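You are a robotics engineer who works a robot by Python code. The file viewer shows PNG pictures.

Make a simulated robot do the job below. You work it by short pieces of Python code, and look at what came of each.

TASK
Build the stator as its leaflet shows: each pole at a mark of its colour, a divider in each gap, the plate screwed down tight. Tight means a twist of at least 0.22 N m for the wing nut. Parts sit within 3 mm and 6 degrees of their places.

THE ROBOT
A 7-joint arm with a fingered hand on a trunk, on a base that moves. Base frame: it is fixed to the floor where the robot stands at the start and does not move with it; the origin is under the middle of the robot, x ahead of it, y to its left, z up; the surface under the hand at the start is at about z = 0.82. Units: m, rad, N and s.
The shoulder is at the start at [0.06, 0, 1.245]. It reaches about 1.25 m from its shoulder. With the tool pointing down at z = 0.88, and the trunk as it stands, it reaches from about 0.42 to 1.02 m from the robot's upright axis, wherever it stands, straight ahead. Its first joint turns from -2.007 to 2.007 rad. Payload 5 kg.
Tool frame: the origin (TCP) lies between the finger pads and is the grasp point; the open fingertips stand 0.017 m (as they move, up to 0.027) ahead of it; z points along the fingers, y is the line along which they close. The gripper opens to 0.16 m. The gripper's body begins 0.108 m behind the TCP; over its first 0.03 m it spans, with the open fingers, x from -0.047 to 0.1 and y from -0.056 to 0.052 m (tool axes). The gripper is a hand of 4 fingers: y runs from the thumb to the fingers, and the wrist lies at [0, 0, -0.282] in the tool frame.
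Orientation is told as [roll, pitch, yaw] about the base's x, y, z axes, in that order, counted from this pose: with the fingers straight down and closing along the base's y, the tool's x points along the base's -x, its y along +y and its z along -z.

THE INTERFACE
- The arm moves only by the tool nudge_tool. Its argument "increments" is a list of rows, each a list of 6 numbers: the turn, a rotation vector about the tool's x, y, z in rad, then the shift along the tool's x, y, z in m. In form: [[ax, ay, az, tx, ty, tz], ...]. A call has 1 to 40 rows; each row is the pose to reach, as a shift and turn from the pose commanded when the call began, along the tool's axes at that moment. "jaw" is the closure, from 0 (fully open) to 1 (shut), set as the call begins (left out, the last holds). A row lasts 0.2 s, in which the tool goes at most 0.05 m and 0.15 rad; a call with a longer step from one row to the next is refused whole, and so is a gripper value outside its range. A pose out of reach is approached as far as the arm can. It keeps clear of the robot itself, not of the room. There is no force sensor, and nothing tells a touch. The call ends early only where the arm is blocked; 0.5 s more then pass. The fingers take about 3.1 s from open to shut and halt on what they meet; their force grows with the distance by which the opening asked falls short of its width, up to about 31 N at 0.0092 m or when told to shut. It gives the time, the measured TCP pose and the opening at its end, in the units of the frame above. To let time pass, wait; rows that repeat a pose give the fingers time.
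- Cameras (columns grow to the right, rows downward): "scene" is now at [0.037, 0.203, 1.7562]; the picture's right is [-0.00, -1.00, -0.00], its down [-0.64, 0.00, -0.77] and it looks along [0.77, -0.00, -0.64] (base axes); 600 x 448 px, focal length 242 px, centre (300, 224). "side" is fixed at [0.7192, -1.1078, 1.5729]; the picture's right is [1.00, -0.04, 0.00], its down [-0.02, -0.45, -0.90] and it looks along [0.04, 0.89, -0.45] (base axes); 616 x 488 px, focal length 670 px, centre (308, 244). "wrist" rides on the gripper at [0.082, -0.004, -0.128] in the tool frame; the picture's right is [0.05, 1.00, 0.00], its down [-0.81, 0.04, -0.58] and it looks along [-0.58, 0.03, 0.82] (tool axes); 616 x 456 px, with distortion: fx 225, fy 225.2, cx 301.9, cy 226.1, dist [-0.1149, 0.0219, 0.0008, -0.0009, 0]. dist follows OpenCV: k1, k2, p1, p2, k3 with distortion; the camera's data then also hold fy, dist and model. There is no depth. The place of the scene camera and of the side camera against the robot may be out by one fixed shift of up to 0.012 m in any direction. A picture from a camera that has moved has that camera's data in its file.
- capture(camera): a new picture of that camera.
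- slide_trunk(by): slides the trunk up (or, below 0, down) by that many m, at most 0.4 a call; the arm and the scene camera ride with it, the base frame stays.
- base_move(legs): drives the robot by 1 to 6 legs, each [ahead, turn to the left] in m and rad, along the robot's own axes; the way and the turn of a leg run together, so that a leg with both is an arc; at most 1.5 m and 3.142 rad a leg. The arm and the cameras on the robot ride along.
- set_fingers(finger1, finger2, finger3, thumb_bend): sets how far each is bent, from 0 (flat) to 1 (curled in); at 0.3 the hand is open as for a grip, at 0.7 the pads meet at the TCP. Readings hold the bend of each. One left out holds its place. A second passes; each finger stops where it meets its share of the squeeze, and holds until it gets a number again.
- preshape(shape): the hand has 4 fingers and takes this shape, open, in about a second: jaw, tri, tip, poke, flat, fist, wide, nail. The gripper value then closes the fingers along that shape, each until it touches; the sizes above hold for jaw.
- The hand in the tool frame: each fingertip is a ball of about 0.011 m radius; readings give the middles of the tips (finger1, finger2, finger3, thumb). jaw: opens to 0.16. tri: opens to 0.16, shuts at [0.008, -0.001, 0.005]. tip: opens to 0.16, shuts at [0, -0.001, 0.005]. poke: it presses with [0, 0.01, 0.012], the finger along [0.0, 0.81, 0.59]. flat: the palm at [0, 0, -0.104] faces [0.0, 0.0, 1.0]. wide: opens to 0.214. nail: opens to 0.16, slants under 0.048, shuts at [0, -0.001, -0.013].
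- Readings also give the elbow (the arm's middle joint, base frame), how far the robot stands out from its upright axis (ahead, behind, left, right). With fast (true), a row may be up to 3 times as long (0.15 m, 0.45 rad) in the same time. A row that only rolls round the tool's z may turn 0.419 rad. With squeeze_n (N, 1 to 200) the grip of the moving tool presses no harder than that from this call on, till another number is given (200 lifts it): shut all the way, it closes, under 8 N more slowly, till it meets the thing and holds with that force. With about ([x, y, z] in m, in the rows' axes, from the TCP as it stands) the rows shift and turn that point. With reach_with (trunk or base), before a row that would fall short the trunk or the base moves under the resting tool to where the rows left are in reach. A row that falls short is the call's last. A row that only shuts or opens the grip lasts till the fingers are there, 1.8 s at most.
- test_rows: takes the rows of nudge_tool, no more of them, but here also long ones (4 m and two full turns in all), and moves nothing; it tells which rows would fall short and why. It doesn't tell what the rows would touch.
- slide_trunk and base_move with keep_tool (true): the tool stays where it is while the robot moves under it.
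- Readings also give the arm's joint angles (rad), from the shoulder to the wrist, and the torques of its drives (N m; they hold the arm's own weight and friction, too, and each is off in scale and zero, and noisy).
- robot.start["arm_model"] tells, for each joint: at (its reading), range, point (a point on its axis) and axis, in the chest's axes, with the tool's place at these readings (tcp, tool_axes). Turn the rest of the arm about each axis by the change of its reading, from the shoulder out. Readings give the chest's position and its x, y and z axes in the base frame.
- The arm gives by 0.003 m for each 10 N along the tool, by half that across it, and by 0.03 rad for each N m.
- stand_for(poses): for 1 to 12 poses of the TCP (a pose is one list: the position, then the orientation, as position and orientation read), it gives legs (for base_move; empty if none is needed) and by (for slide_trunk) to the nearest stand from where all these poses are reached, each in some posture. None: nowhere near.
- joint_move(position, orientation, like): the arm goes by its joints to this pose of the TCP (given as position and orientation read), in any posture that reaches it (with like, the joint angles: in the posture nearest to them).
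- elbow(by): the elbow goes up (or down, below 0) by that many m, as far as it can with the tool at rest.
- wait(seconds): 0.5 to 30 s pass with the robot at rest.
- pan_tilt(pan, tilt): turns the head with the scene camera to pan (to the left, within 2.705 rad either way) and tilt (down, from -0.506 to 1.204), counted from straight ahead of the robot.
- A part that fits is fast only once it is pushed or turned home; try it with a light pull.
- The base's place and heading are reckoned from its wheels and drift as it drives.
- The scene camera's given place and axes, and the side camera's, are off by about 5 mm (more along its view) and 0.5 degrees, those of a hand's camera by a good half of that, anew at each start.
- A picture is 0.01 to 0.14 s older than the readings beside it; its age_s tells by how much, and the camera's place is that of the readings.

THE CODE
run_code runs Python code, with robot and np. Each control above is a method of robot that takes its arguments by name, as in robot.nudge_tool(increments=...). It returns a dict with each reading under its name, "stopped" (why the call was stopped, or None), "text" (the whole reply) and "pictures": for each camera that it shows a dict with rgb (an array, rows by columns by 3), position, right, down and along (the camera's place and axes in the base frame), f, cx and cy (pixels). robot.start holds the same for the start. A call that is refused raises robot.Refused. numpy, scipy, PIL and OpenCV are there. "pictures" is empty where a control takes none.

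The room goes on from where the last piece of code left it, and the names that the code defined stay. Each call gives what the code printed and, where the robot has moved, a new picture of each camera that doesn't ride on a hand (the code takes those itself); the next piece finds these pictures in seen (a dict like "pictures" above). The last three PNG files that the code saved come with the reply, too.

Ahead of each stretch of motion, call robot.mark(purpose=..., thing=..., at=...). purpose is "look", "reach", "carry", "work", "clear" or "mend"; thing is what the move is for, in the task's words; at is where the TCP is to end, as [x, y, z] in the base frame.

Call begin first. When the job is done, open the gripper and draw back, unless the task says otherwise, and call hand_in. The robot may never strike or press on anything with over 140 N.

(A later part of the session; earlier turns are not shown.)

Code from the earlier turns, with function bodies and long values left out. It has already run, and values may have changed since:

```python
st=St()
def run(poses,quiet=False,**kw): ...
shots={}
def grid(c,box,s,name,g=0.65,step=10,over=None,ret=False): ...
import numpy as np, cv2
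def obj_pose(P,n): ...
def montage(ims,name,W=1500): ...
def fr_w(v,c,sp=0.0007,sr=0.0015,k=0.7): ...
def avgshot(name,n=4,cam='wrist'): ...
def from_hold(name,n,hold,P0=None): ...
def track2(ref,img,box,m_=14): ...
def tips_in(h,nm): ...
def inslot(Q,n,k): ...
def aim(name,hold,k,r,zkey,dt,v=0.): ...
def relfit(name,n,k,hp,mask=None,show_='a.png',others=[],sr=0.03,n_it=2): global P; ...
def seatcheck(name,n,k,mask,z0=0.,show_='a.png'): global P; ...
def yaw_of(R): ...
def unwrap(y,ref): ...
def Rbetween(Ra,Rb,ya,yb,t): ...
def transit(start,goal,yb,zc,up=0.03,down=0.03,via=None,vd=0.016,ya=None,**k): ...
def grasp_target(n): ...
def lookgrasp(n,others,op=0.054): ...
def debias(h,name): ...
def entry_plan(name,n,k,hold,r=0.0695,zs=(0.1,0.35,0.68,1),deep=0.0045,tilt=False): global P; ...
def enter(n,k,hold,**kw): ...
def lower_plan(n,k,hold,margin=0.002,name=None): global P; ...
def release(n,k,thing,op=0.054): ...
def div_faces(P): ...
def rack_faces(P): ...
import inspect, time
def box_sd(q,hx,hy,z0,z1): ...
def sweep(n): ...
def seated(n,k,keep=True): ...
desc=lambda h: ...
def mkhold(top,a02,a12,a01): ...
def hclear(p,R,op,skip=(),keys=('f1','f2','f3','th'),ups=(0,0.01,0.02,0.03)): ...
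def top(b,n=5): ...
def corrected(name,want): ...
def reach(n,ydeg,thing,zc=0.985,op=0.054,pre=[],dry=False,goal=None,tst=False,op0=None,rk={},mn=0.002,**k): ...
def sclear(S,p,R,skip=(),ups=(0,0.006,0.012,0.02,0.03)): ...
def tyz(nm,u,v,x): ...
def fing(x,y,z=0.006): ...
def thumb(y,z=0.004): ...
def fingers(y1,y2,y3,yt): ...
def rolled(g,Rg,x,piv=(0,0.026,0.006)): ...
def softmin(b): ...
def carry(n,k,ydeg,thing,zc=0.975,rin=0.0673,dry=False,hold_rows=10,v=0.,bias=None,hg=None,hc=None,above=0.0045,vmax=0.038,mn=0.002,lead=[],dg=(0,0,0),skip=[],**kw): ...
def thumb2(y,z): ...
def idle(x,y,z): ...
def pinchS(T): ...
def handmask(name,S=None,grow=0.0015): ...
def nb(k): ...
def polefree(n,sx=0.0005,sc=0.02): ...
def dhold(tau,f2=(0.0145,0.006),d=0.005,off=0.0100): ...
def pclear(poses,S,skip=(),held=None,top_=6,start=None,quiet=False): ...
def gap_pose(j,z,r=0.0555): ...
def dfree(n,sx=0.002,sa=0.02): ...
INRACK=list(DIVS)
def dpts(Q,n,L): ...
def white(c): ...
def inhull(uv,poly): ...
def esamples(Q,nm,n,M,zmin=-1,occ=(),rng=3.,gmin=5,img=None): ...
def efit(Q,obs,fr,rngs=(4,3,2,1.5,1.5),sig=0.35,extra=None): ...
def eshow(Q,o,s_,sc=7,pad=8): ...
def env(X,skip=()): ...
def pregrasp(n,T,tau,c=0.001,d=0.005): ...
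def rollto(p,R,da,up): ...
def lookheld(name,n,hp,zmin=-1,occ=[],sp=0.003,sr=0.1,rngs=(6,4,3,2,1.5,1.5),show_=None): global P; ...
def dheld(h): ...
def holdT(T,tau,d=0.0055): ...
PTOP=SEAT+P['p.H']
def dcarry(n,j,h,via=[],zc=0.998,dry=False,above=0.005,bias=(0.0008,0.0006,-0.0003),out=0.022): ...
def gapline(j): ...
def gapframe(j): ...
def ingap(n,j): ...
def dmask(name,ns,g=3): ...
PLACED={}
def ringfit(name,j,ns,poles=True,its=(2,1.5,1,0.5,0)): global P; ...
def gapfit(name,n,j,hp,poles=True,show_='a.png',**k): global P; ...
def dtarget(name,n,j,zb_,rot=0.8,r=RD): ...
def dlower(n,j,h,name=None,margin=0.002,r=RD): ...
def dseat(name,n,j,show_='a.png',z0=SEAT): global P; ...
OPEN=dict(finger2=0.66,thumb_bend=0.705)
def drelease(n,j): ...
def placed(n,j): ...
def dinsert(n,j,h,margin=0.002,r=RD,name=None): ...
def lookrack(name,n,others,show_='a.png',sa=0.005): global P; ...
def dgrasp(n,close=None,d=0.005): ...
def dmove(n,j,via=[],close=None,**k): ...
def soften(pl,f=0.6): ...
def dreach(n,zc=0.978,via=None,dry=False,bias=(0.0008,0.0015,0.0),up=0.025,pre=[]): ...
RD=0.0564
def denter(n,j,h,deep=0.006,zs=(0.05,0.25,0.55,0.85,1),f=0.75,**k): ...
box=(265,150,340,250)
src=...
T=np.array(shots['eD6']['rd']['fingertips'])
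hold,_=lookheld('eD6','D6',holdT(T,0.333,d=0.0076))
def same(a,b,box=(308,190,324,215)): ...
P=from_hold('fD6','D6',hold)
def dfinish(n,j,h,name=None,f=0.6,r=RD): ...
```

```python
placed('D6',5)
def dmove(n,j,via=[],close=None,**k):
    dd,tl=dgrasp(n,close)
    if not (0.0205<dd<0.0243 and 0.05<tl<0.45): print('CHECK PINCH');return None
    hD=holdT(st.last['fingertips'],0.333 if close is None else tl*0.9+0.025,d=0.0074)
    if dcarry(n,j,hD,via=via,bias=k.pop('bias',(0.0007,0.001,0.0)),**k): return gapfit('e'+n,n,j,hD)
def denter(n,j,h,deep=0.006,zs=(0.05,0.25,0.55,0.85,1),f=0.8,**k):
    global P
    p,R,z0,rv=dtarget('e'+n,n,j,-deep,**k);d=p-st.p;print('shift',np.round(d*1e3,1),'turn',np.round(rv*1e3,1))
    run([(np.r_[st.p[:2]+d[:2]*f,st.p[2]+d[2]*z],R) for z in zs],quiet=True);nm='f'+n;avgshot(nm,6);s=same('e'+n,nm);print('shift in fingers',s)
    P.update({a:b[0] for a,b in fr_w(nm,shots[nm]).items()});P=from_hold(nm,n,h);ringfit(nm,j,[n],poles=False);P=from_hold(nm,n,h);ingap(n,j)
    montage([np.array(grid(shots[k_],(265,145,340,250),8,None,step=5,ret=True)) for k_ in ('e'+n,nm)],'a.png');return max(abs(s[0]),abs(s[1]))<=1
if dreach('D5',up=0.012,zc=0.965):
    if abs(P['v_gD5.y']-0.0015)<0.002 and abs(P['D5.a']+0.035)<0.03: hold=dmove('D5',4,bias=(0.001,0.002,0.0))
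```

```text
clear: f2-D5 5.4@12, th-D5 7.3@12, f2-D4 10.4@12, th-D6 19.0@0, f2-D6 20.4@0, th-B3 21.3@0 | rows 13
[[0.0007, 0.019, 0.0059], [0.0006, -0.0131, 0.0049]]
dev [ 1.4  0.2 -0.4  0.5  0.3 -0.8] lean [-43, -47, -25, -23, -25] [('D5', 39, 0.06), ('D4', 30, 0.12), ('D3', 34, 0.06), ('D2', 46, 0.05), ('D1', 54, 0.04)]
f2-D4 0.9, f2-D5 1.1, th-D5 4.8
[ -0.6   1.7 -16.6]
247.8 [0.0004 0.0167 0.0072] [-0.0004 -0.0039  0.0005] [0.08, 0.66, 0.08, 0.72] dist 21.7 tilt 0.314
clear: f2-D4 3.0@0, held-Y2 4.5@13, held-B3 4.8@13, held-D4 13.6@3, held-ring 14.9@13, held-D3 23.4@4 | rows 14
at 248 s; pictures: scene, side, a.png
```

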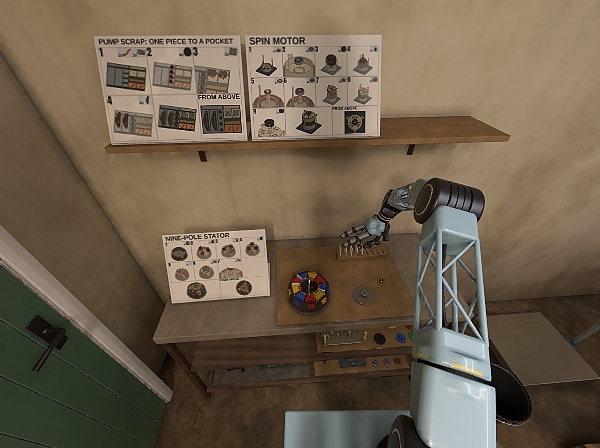

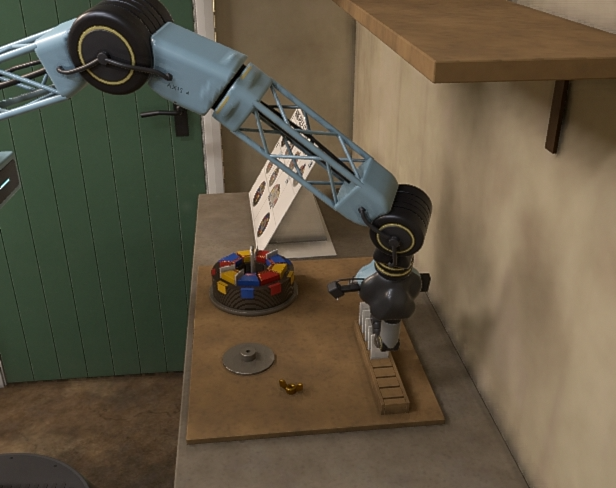

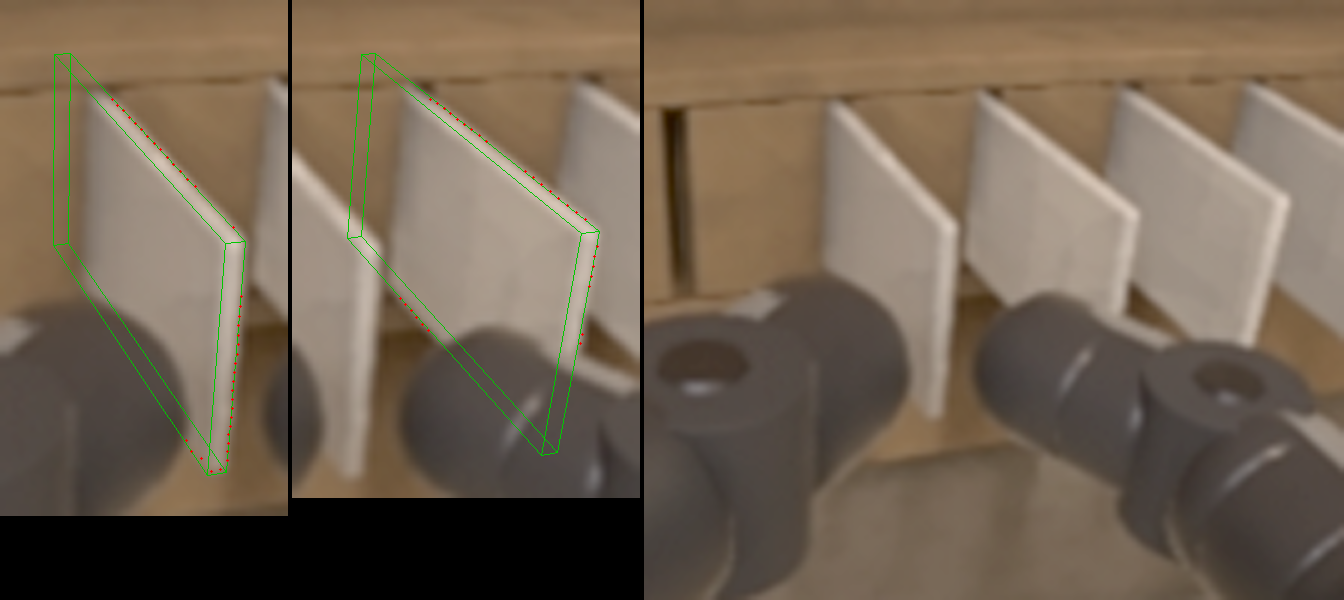

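```python
exec(inspect.getsource(dcarry).replace("m<0.003","m<0.001"))
hD=holdT(st.last['fingertips'],0.333,d=0.0074)
if dcarry('D5',4,hD,bias=(0.001,0.002,0.0)): hold=gapfit('eD5','D5',4,hD)
```

```text
clear: f2-D4 3.0@0, held-Y2 4.5@13, held-B3 4.8@13, held-D4 13.6@3, held-ring 14.9@13, held-D3 23.4@4 | rows 14
t 251.1 pos [0.7094, 0.157, 0.9723] ori [0.337, 0.001, 0.072] err mm [ 2.   0.8 -0.4] rot [0.0039 0.0013 0.0022] open 0.1109 stopped None
  q [0.12, 0.738, 0.29, 1.817, 0.251, 0.614, -1.752] tau [-0.16, -40.34, 2.48, -8.12, 0.92, -0.14, 0.35]
  tips [[0.0298, 0.1171, -0.0088], [0.0004, 0.0167, 0.0072], [-0.0298, 0.1176, -0.0094], [-0.0004, -0.0039, 0.0005]] bend [0.08, 0.66, 0.08, 0.72]
eD5 tilt 0.323 (tips 0.314, dist 21.7) swing 0.006 yaw -0.002 finger [-1.  10.4 -6.9] thumb [ -0.1 -11.3  -7.1] n 62 res 0.06
dev [ 1.9  1.8 -1.1  0.1  5.3  0.2] res [3.3, 3.9, 3.7]
eD5 tilt 0.324 (tips 0.314, dist 21.7) swing 0.006 yaw -0.002 finger [-1.  10.4 -6.9] thumb [ -0.1 -11.3  -7.1] n 62 res 0.06
gap 4 (w 5.7/4.4): bottom outer [74.1 -0.2  3.4] inner [41.7 -0.3  3.4] | top outer [74.1 -0.9 73. ] inner [41.7 -1.  73. ]
at 251 s; pictures: scene, side, a.png
```

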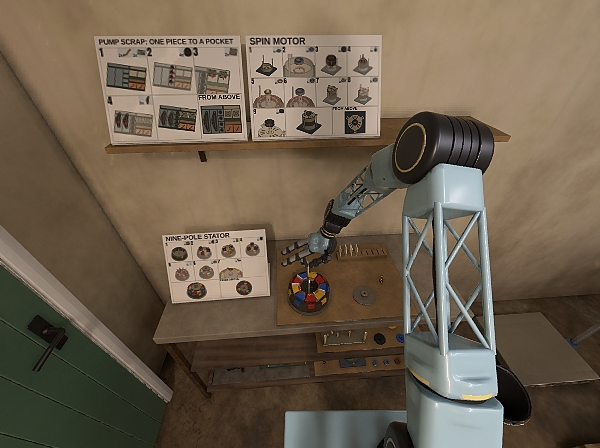

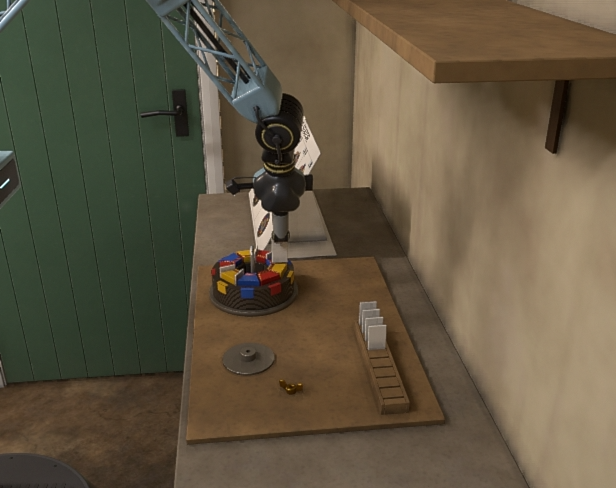

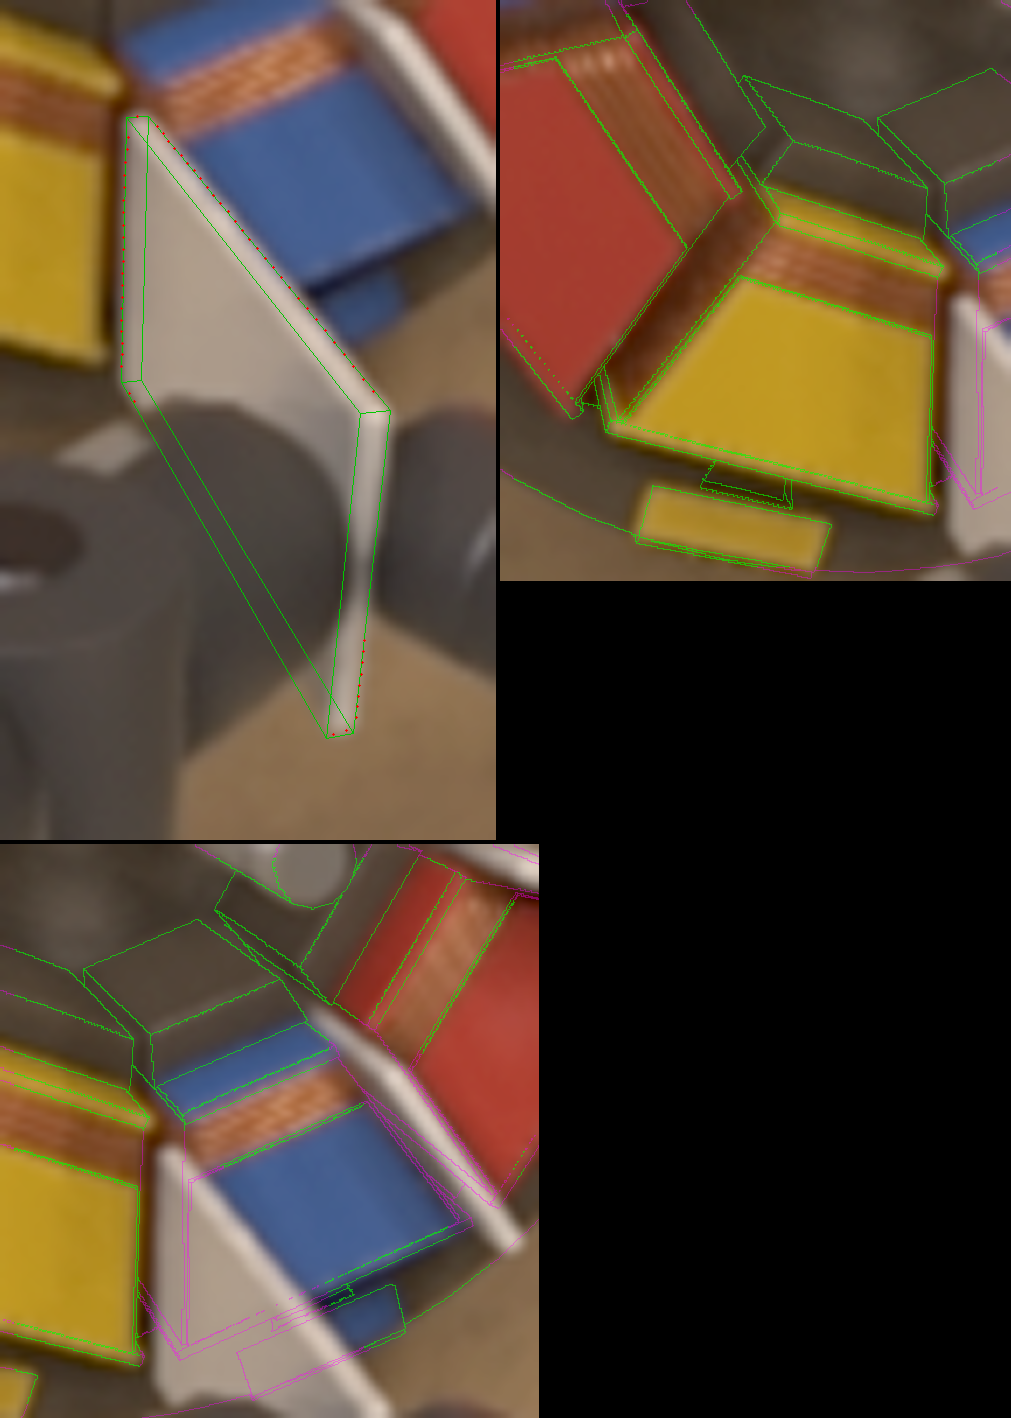

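```python
if denter('D5',4,hold): X=dfinish('D5',4,hold,name='fD5')
```

```text
shift [-1.5  0.7 -9.4] turn [-8.   0.  -0.8]
shift in fingers (np.int64(0), np.int64(0), 0.99)
dev [ 0.7  2.5 -1.2 -1.7  5.6  1.2] res [3.2, 3.9, 3.5]
gap 4 (w 5.7/4.4): bottom outer [71.7  0.6 -6. ] inner [39.3  0.5 -6. ] | top outer [71.8  0.6 63.6] inner [39.3  0.5 63.6]
down [  0.9  -0.5 -42.5] turn [-0. -0. -1.] left 10.0 th-Y2 2.6, f2-B3 4.8, th-B3 8.1
shift in fingers (np.int64(0), np.int64(0), 0.98)
256.1 [[0.0, 0.0175, 0.0069], [-0.0001, -0.012, 0.0038]]
dev [ 1.3  1.9 -0.7  2.1  4.6  2.7] res [2.8, 3.7, 3.3]
gap 4 (w 5.7/4.4): bottom outer [ 71.8   0.2 -58.5] inner [ 39.4  -0.1 -58.6] | top outer [71.7  0.2 11.1] inner [39.3 -0.1 11. ]
sd z 1.79 n 22
at 256 s; pictures: scene, side, a.png
```

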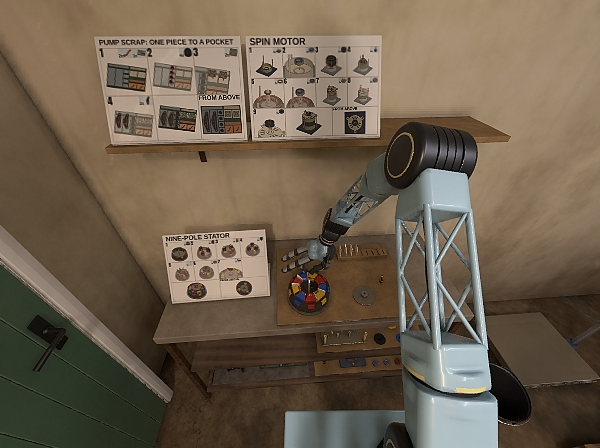

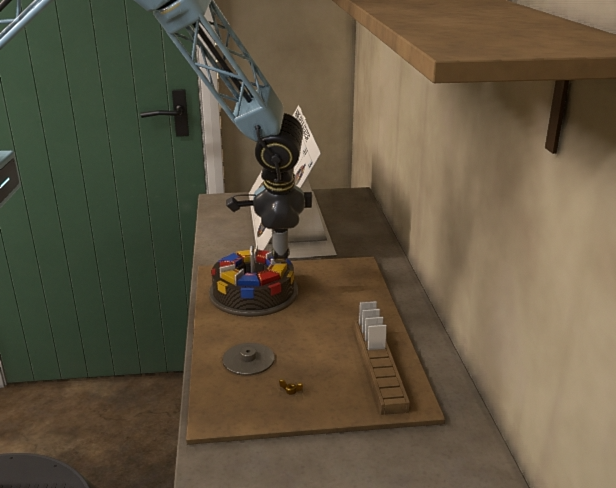

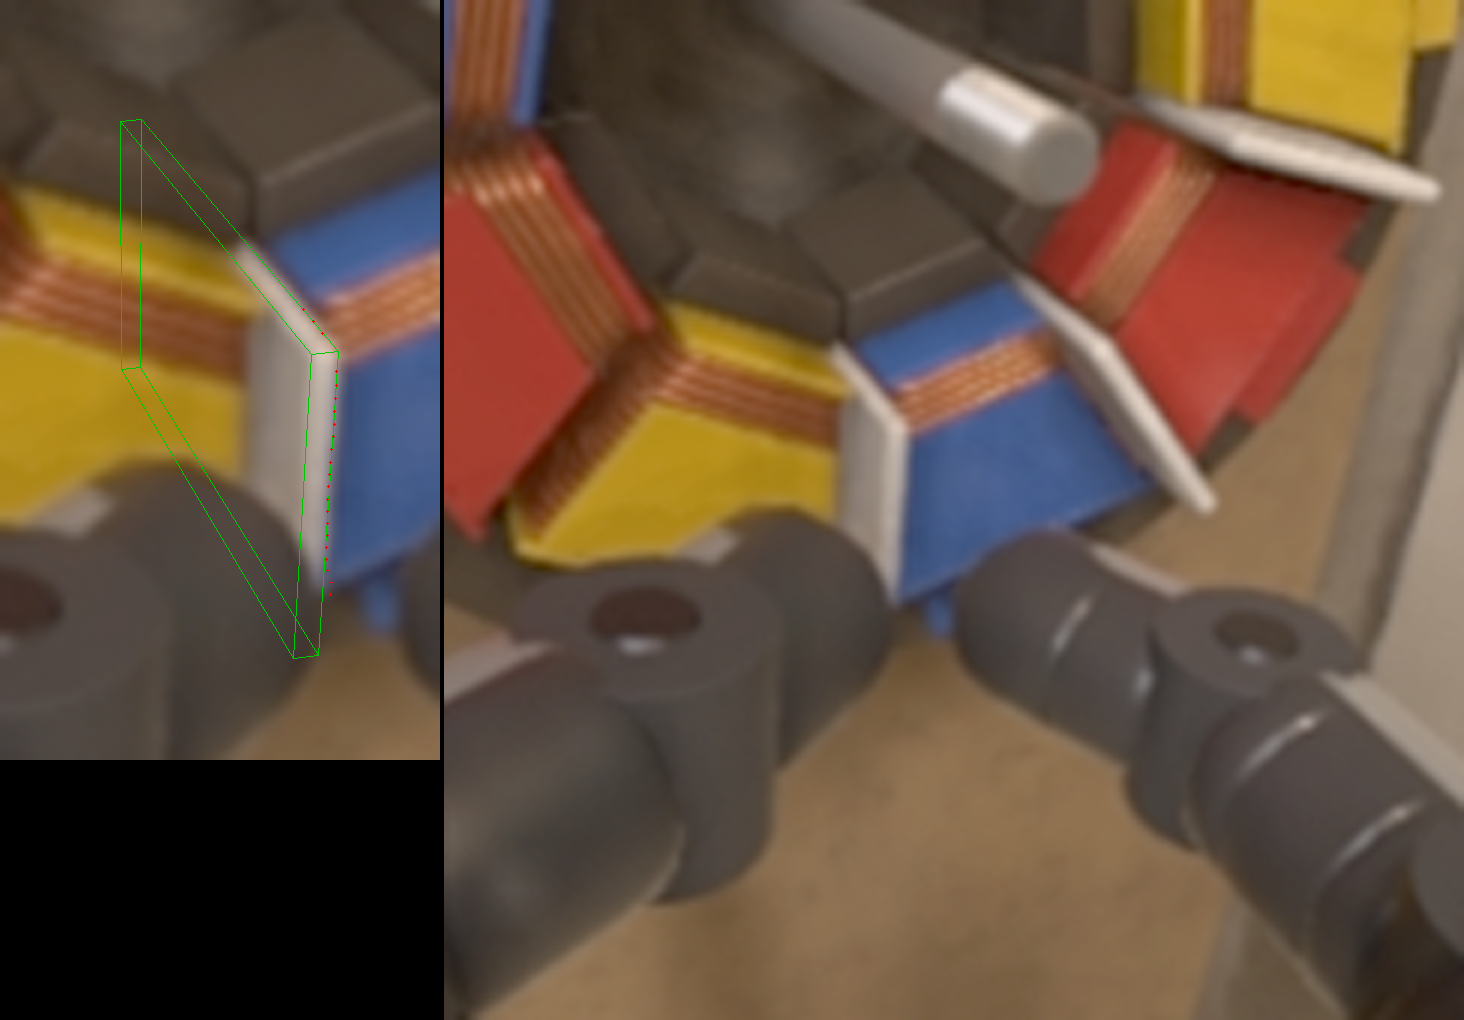

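```python
placed('D5',4)
print(INRACK,PLACED)
for n in ['D1','D2','D3','D4']:
    R,t=obj_pose(P,n);print(n,np.round(t,4),np.round(R[:,0],3),np.round(R[:,2],3))
for j in (8,3,7,2):
    Rg,o,w=gapframe(j);print(j,np.round(o+Rg@[RD,0,0],4),np.round(np.degrees(np.arctan2(Rg[1,0],Rg[0,0])),1),w)
dreach('D4',up=0.012,zc=0.965,dry=True)
import dis
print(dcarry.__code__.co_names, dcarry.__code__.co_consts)
```

```text
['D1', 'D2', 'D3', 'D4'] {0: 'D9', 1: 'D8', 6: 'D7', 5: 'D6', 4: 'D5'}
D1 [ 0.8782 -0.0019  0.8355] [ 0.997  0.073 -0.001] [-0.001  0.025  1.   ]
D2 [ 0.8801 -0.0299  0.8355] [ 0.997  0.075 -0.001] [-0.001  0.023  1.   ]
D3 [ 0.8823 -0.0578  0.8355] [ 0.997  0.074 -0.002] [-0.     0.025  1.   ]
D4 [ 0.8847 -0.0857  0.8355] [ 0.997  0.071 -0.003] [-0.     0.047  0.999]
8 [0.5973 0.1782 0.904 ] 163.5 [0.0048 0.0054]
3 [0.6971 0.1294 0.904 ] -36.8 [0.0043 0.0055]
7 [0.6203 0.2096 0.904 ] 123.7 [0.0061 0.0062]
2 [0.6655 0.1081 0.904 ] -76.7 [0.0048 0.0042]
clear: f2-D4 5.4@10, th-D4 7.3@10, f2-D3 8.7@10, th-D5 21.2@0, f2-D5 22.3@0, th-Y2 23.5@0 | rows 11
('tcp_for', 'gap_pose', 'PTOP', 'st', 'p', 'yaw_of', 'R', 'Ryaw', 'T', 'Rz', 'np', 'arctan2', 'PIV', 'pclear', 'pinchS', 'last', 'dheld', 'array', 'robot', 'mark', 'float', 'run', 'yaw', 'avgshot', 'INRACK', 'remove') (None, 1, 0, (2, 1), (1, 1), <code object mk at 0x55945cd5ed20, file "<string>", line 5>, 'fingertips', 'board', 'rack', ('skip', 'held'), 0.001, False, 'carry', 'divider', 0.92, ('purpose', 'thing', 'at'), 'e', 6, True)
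at 256 s; pictures: none, as the robot has not moved
```

```python
from PIL import Image
a=robot.capture(camera='side')['pictures']['side']['rgb'];b=robot.capture(camera='scene')['pictures']['scene']['rgb']
Image.fromarray(a).resize((1232,976),Image.LANCZOS).save('a.png');Image.fromarray(b).resize((1200,896),Image.LANCZOS).save('b.png')
Image.fromarray(robot.capture(camera='wrist')['pictures']['wrist']['rgb']).resize((1232,912),Image.LANCZOS).save('c.png')
```

```text
at 256 s; pictures: a.png, b.png, c.png
```

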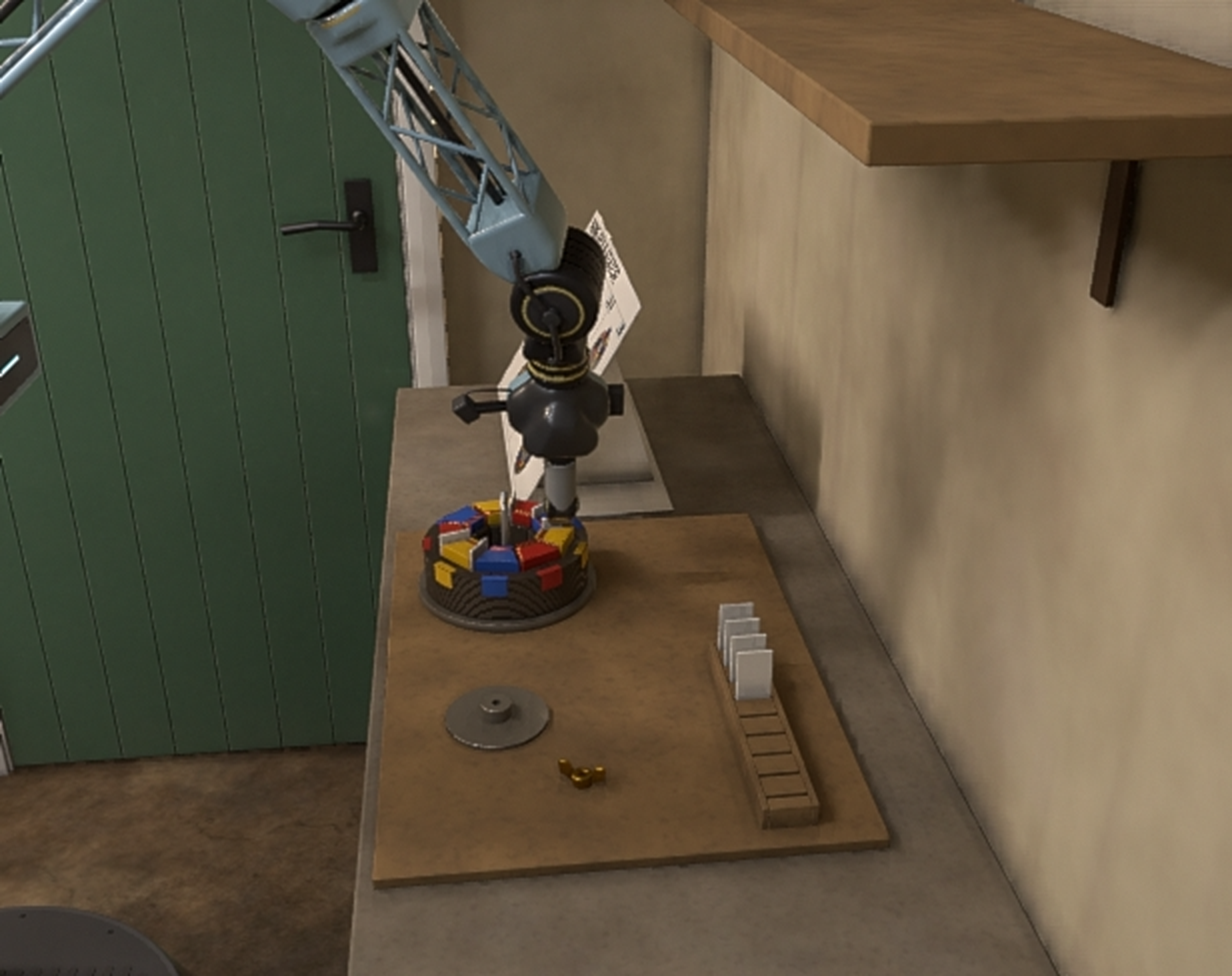

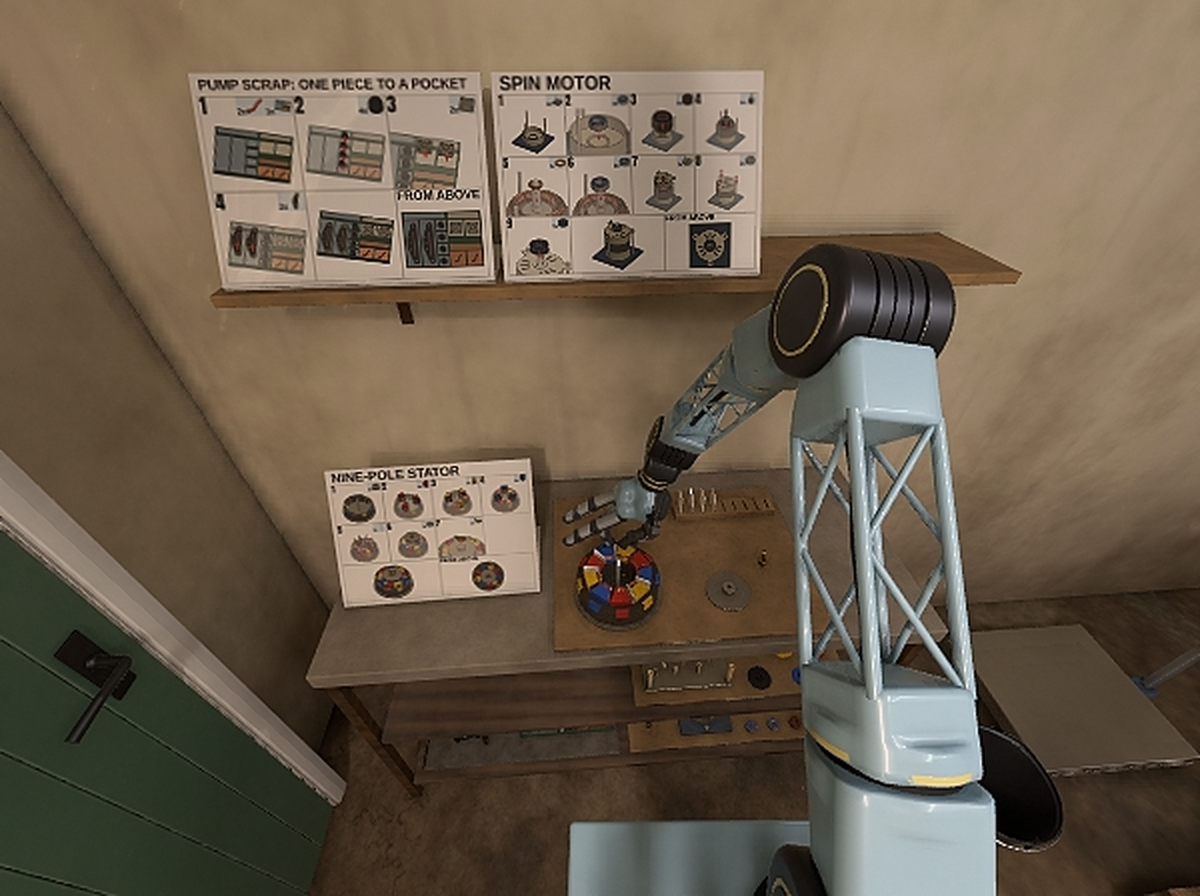

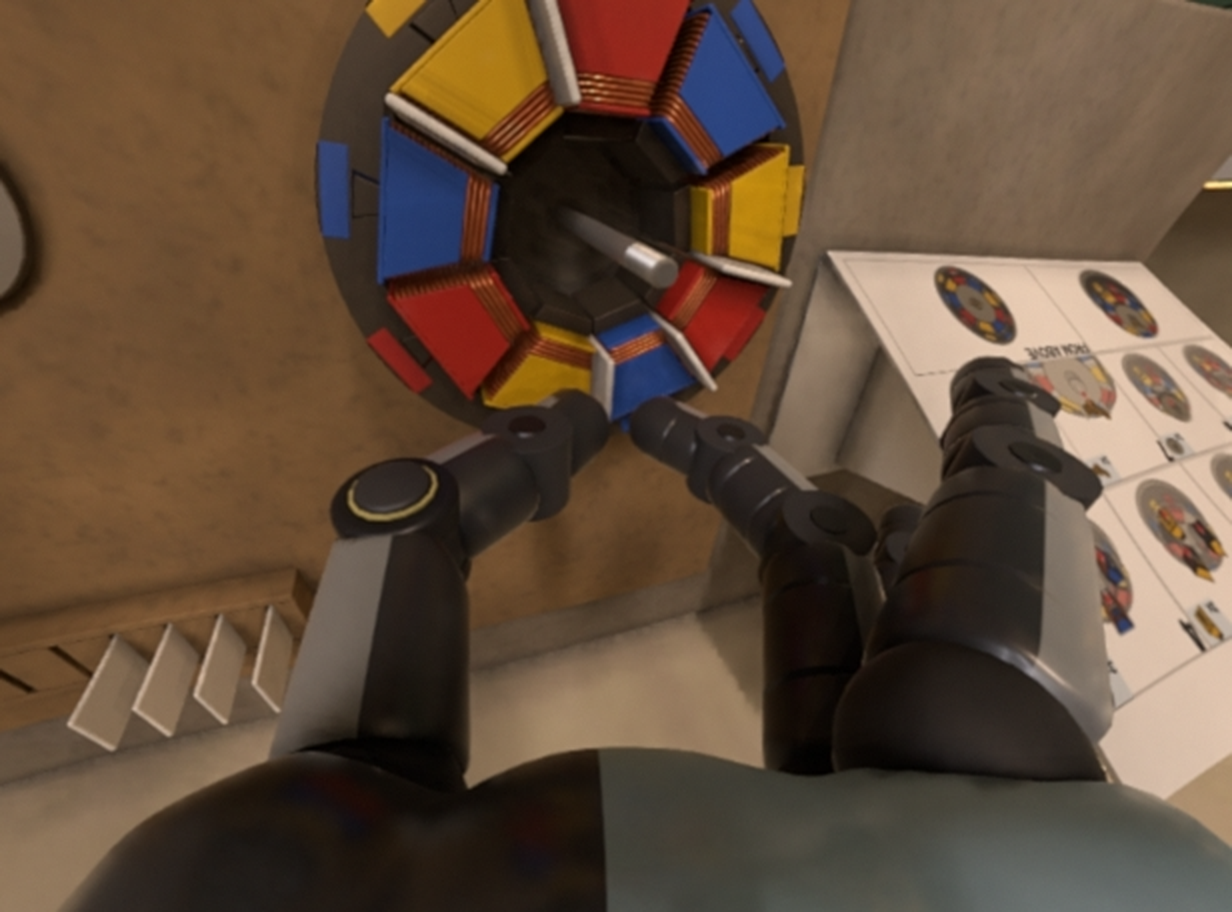

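```python
print(dreach('D4',up=0.012,zc=0.965))
print(st.last['joint angles'])
```

```text
clear: f2-D4 5.4@10, th-D4 7.3@10, f2-D3 8.7@10, th-D5 21.2@0, f2-D5 22.3@0, th-Y2 23.5@0 | rows 11
[[0.0, 0.0175, 0.0069], [-0.0001, -0.012, 0.0038]]
dev [ 1.8  1.7  0.9  2.  -1.1  1.3] lean [-55, -27, -23, -25] [('D4', 35, 0.13), ('D3', 29, 0.08), ('D2', 42, 0.08), ('D1', 56, 0.05)]
True
[0.316, 1.103, 0.201, 1.145, 0.154, 0.998, -1.951]
at 260 s; pictures: scene, side, a.png
```

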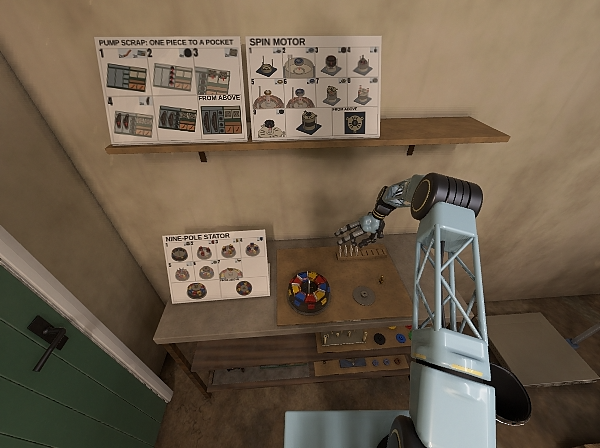

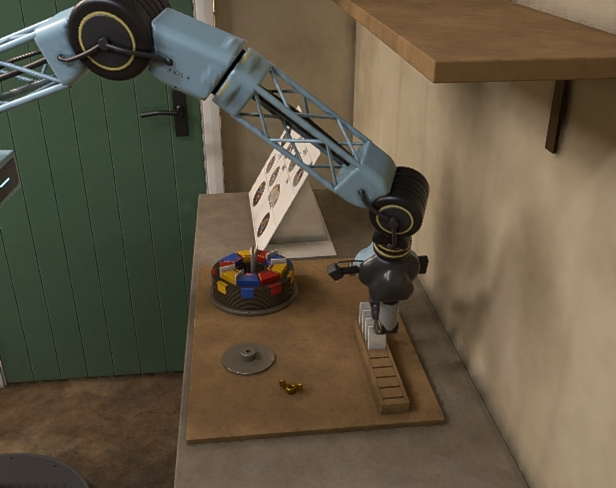

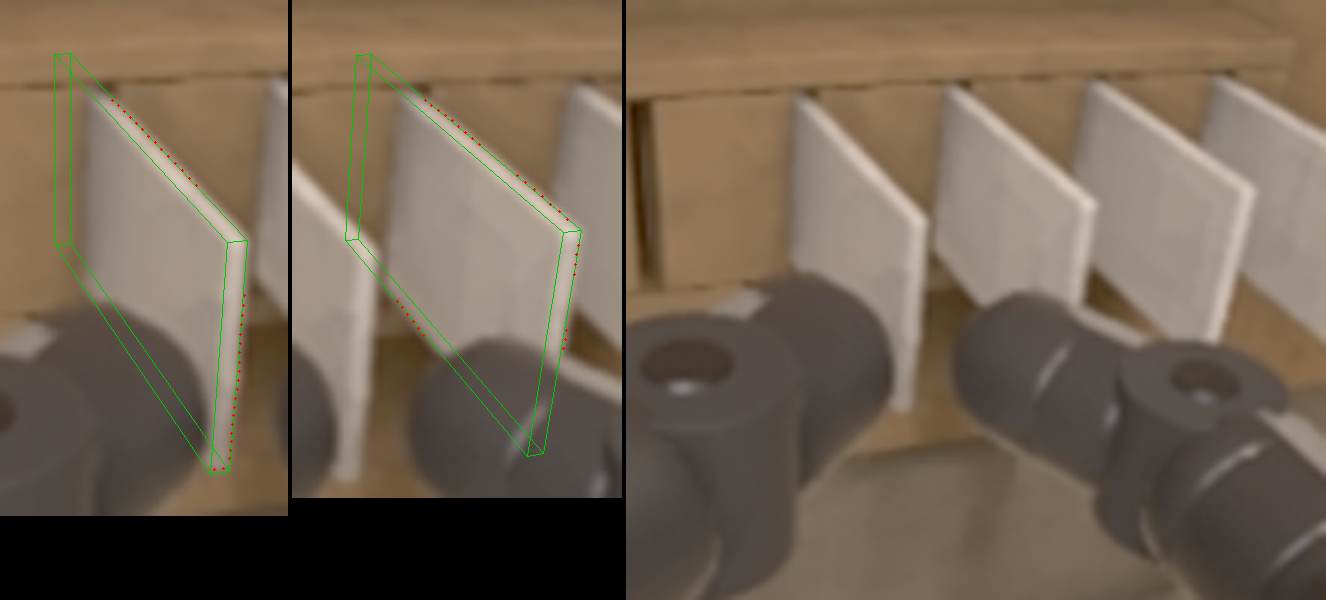

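```python
hold=dmove('D4',8,via=[(0.635,0.112)],bias=(0.0007,0.001,0))
print(st.last['joint angles'])
```

```text
f2-D3 -0.9, f2-D4 1.1, th-D4 4.7
[ -0.9   0.2 -18. ]
261.8 [-0.0009  0.0163  0.0074] [-0.0001 -0.0048  0.0006] [0.08, 0.67, 0.08, 0.74] dist 22.2 tilt 0.312
clear: f2-D3 1.9@0, held-R2 4.8@15, held-B2 4.8@15, held-ring 14.9@15, held-D8 16.5@11, held-D3 17.4@4 | rows 16
t 266.2 pos [0.5964, 0.1721, 0.9695] ori [0.331, 0.004, -0.281] err mm [ 1.9  2.4 -3.6] rot [-0.0008  0.0044 -0.0017] open 0.1111 stopped None
  q [0.12, 0.583, 0.332, 2.19, 0.452, 0.283, -1.571] tau [-1.7, -31.96, 2.07, -5.91, 0.64, -0.33, 0.3]
  tips [[0.0298, 0.1171, -0.0088], [-0.0009, 0.0163, 0.0074], [-0.0298, 0.1176, -0.0094], [-0.0001, -0.0048, 0.0006]] bend [0.08, 0.67, 0.08, 0.73]
eD4 tilt 0.341 (tips 0.312, dist 22.2) swing 0.003 yaw -0.001 finger [-0.1 10.  -7. ] thumb [ -0.8 -12.2  -7.7] n 67 res 0.06
dev [ 1.   1.8 -3.   1.3  3.3 -3.2] res [2.6, 2.7, 3.2]
eD4 tilt 0.341 (tips 0.312, dist 22.2) swing 0.002 yaw -0.001 finger [-0.1 10.  -7. ] thumb [ -0.8 -12.2  -7.7] n 67 res 0.06
gap 8 (w 5.3/6.1): bottom outer [71.6 -0.4  1.9] inner [39.2 -0.6  1.9] | top outer [71.5 -0.9 71.5] inner [39.1 -1.1 71.5]
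[0.12, 0.583, 0.332, 2.19, 0.452, 0.283, -1.571]
at 266 s; pictures: scene, side, a.png
```

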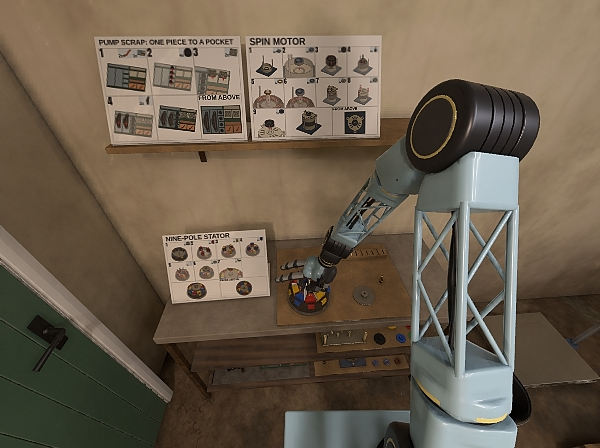

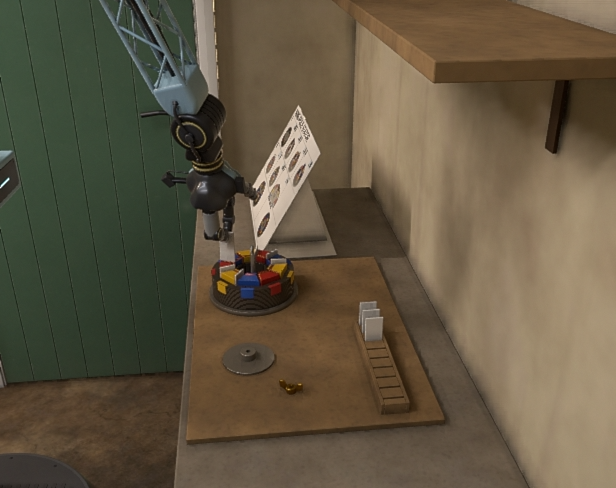

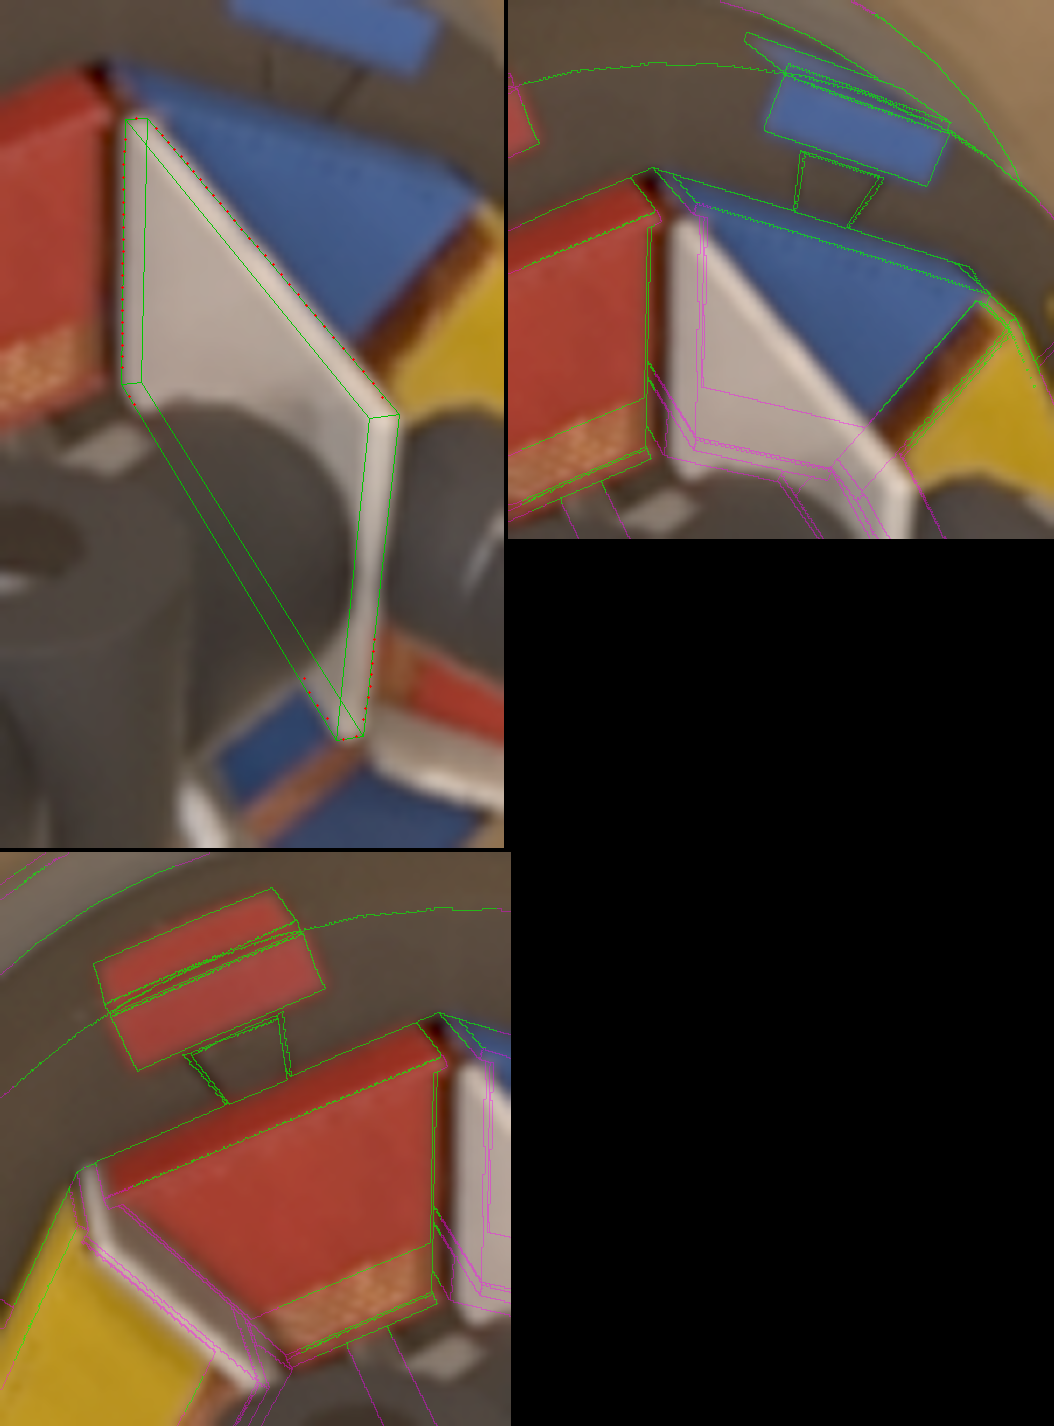

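```python
if denter('D4',8,hold): X=dfinish('D4',8,hold,name='fD4')
```

```text
shift [-1.3 -0.5 -7.9] turn [ 5.3 -2.5 -3.7]
shift in fingers (np.int64(0), np.int64(0), 0.97)
dev [ 1.1  1.8 -1.1  3.7 -2.1  1. ] res [2.7, 2.6, 3.0]
gap 8 (w 5.3/6.1): bottom outer [72.  -0.4 -4. ] inner [39.6 -0.6 -3.9] | top outer [72.3 -0.3 65.6] inner [39.9 -0.4 65.7]
down [ -0.5  -0.3 -43.9] turn [-1.  4. -4.] left 10.6 th-R2 2.6, f2-B2 5.2, th-D9 7.1
shift in fingers (np.int64(0), np.int64(0), 0.97)
271.1 [[0.0, 0.0174, 0.007], [-0.0006, -0.0131, 0.0054]]
dev [ 1.1  2.  -2.3  4.4  1.5 -4.3] res [2.3, 2.2, 2.4]
gap 8 (w 5.3/6.1): bottom outer [ 73.5   0.3 -58.9] inner [ 41.1  -0.2 -58.9] | top outer [73.6  0.  10.7] inner [41.2 -0.5 10.7]
sd z 1.37 n 27
at 271 s; pictures: scene, side, a.png
```

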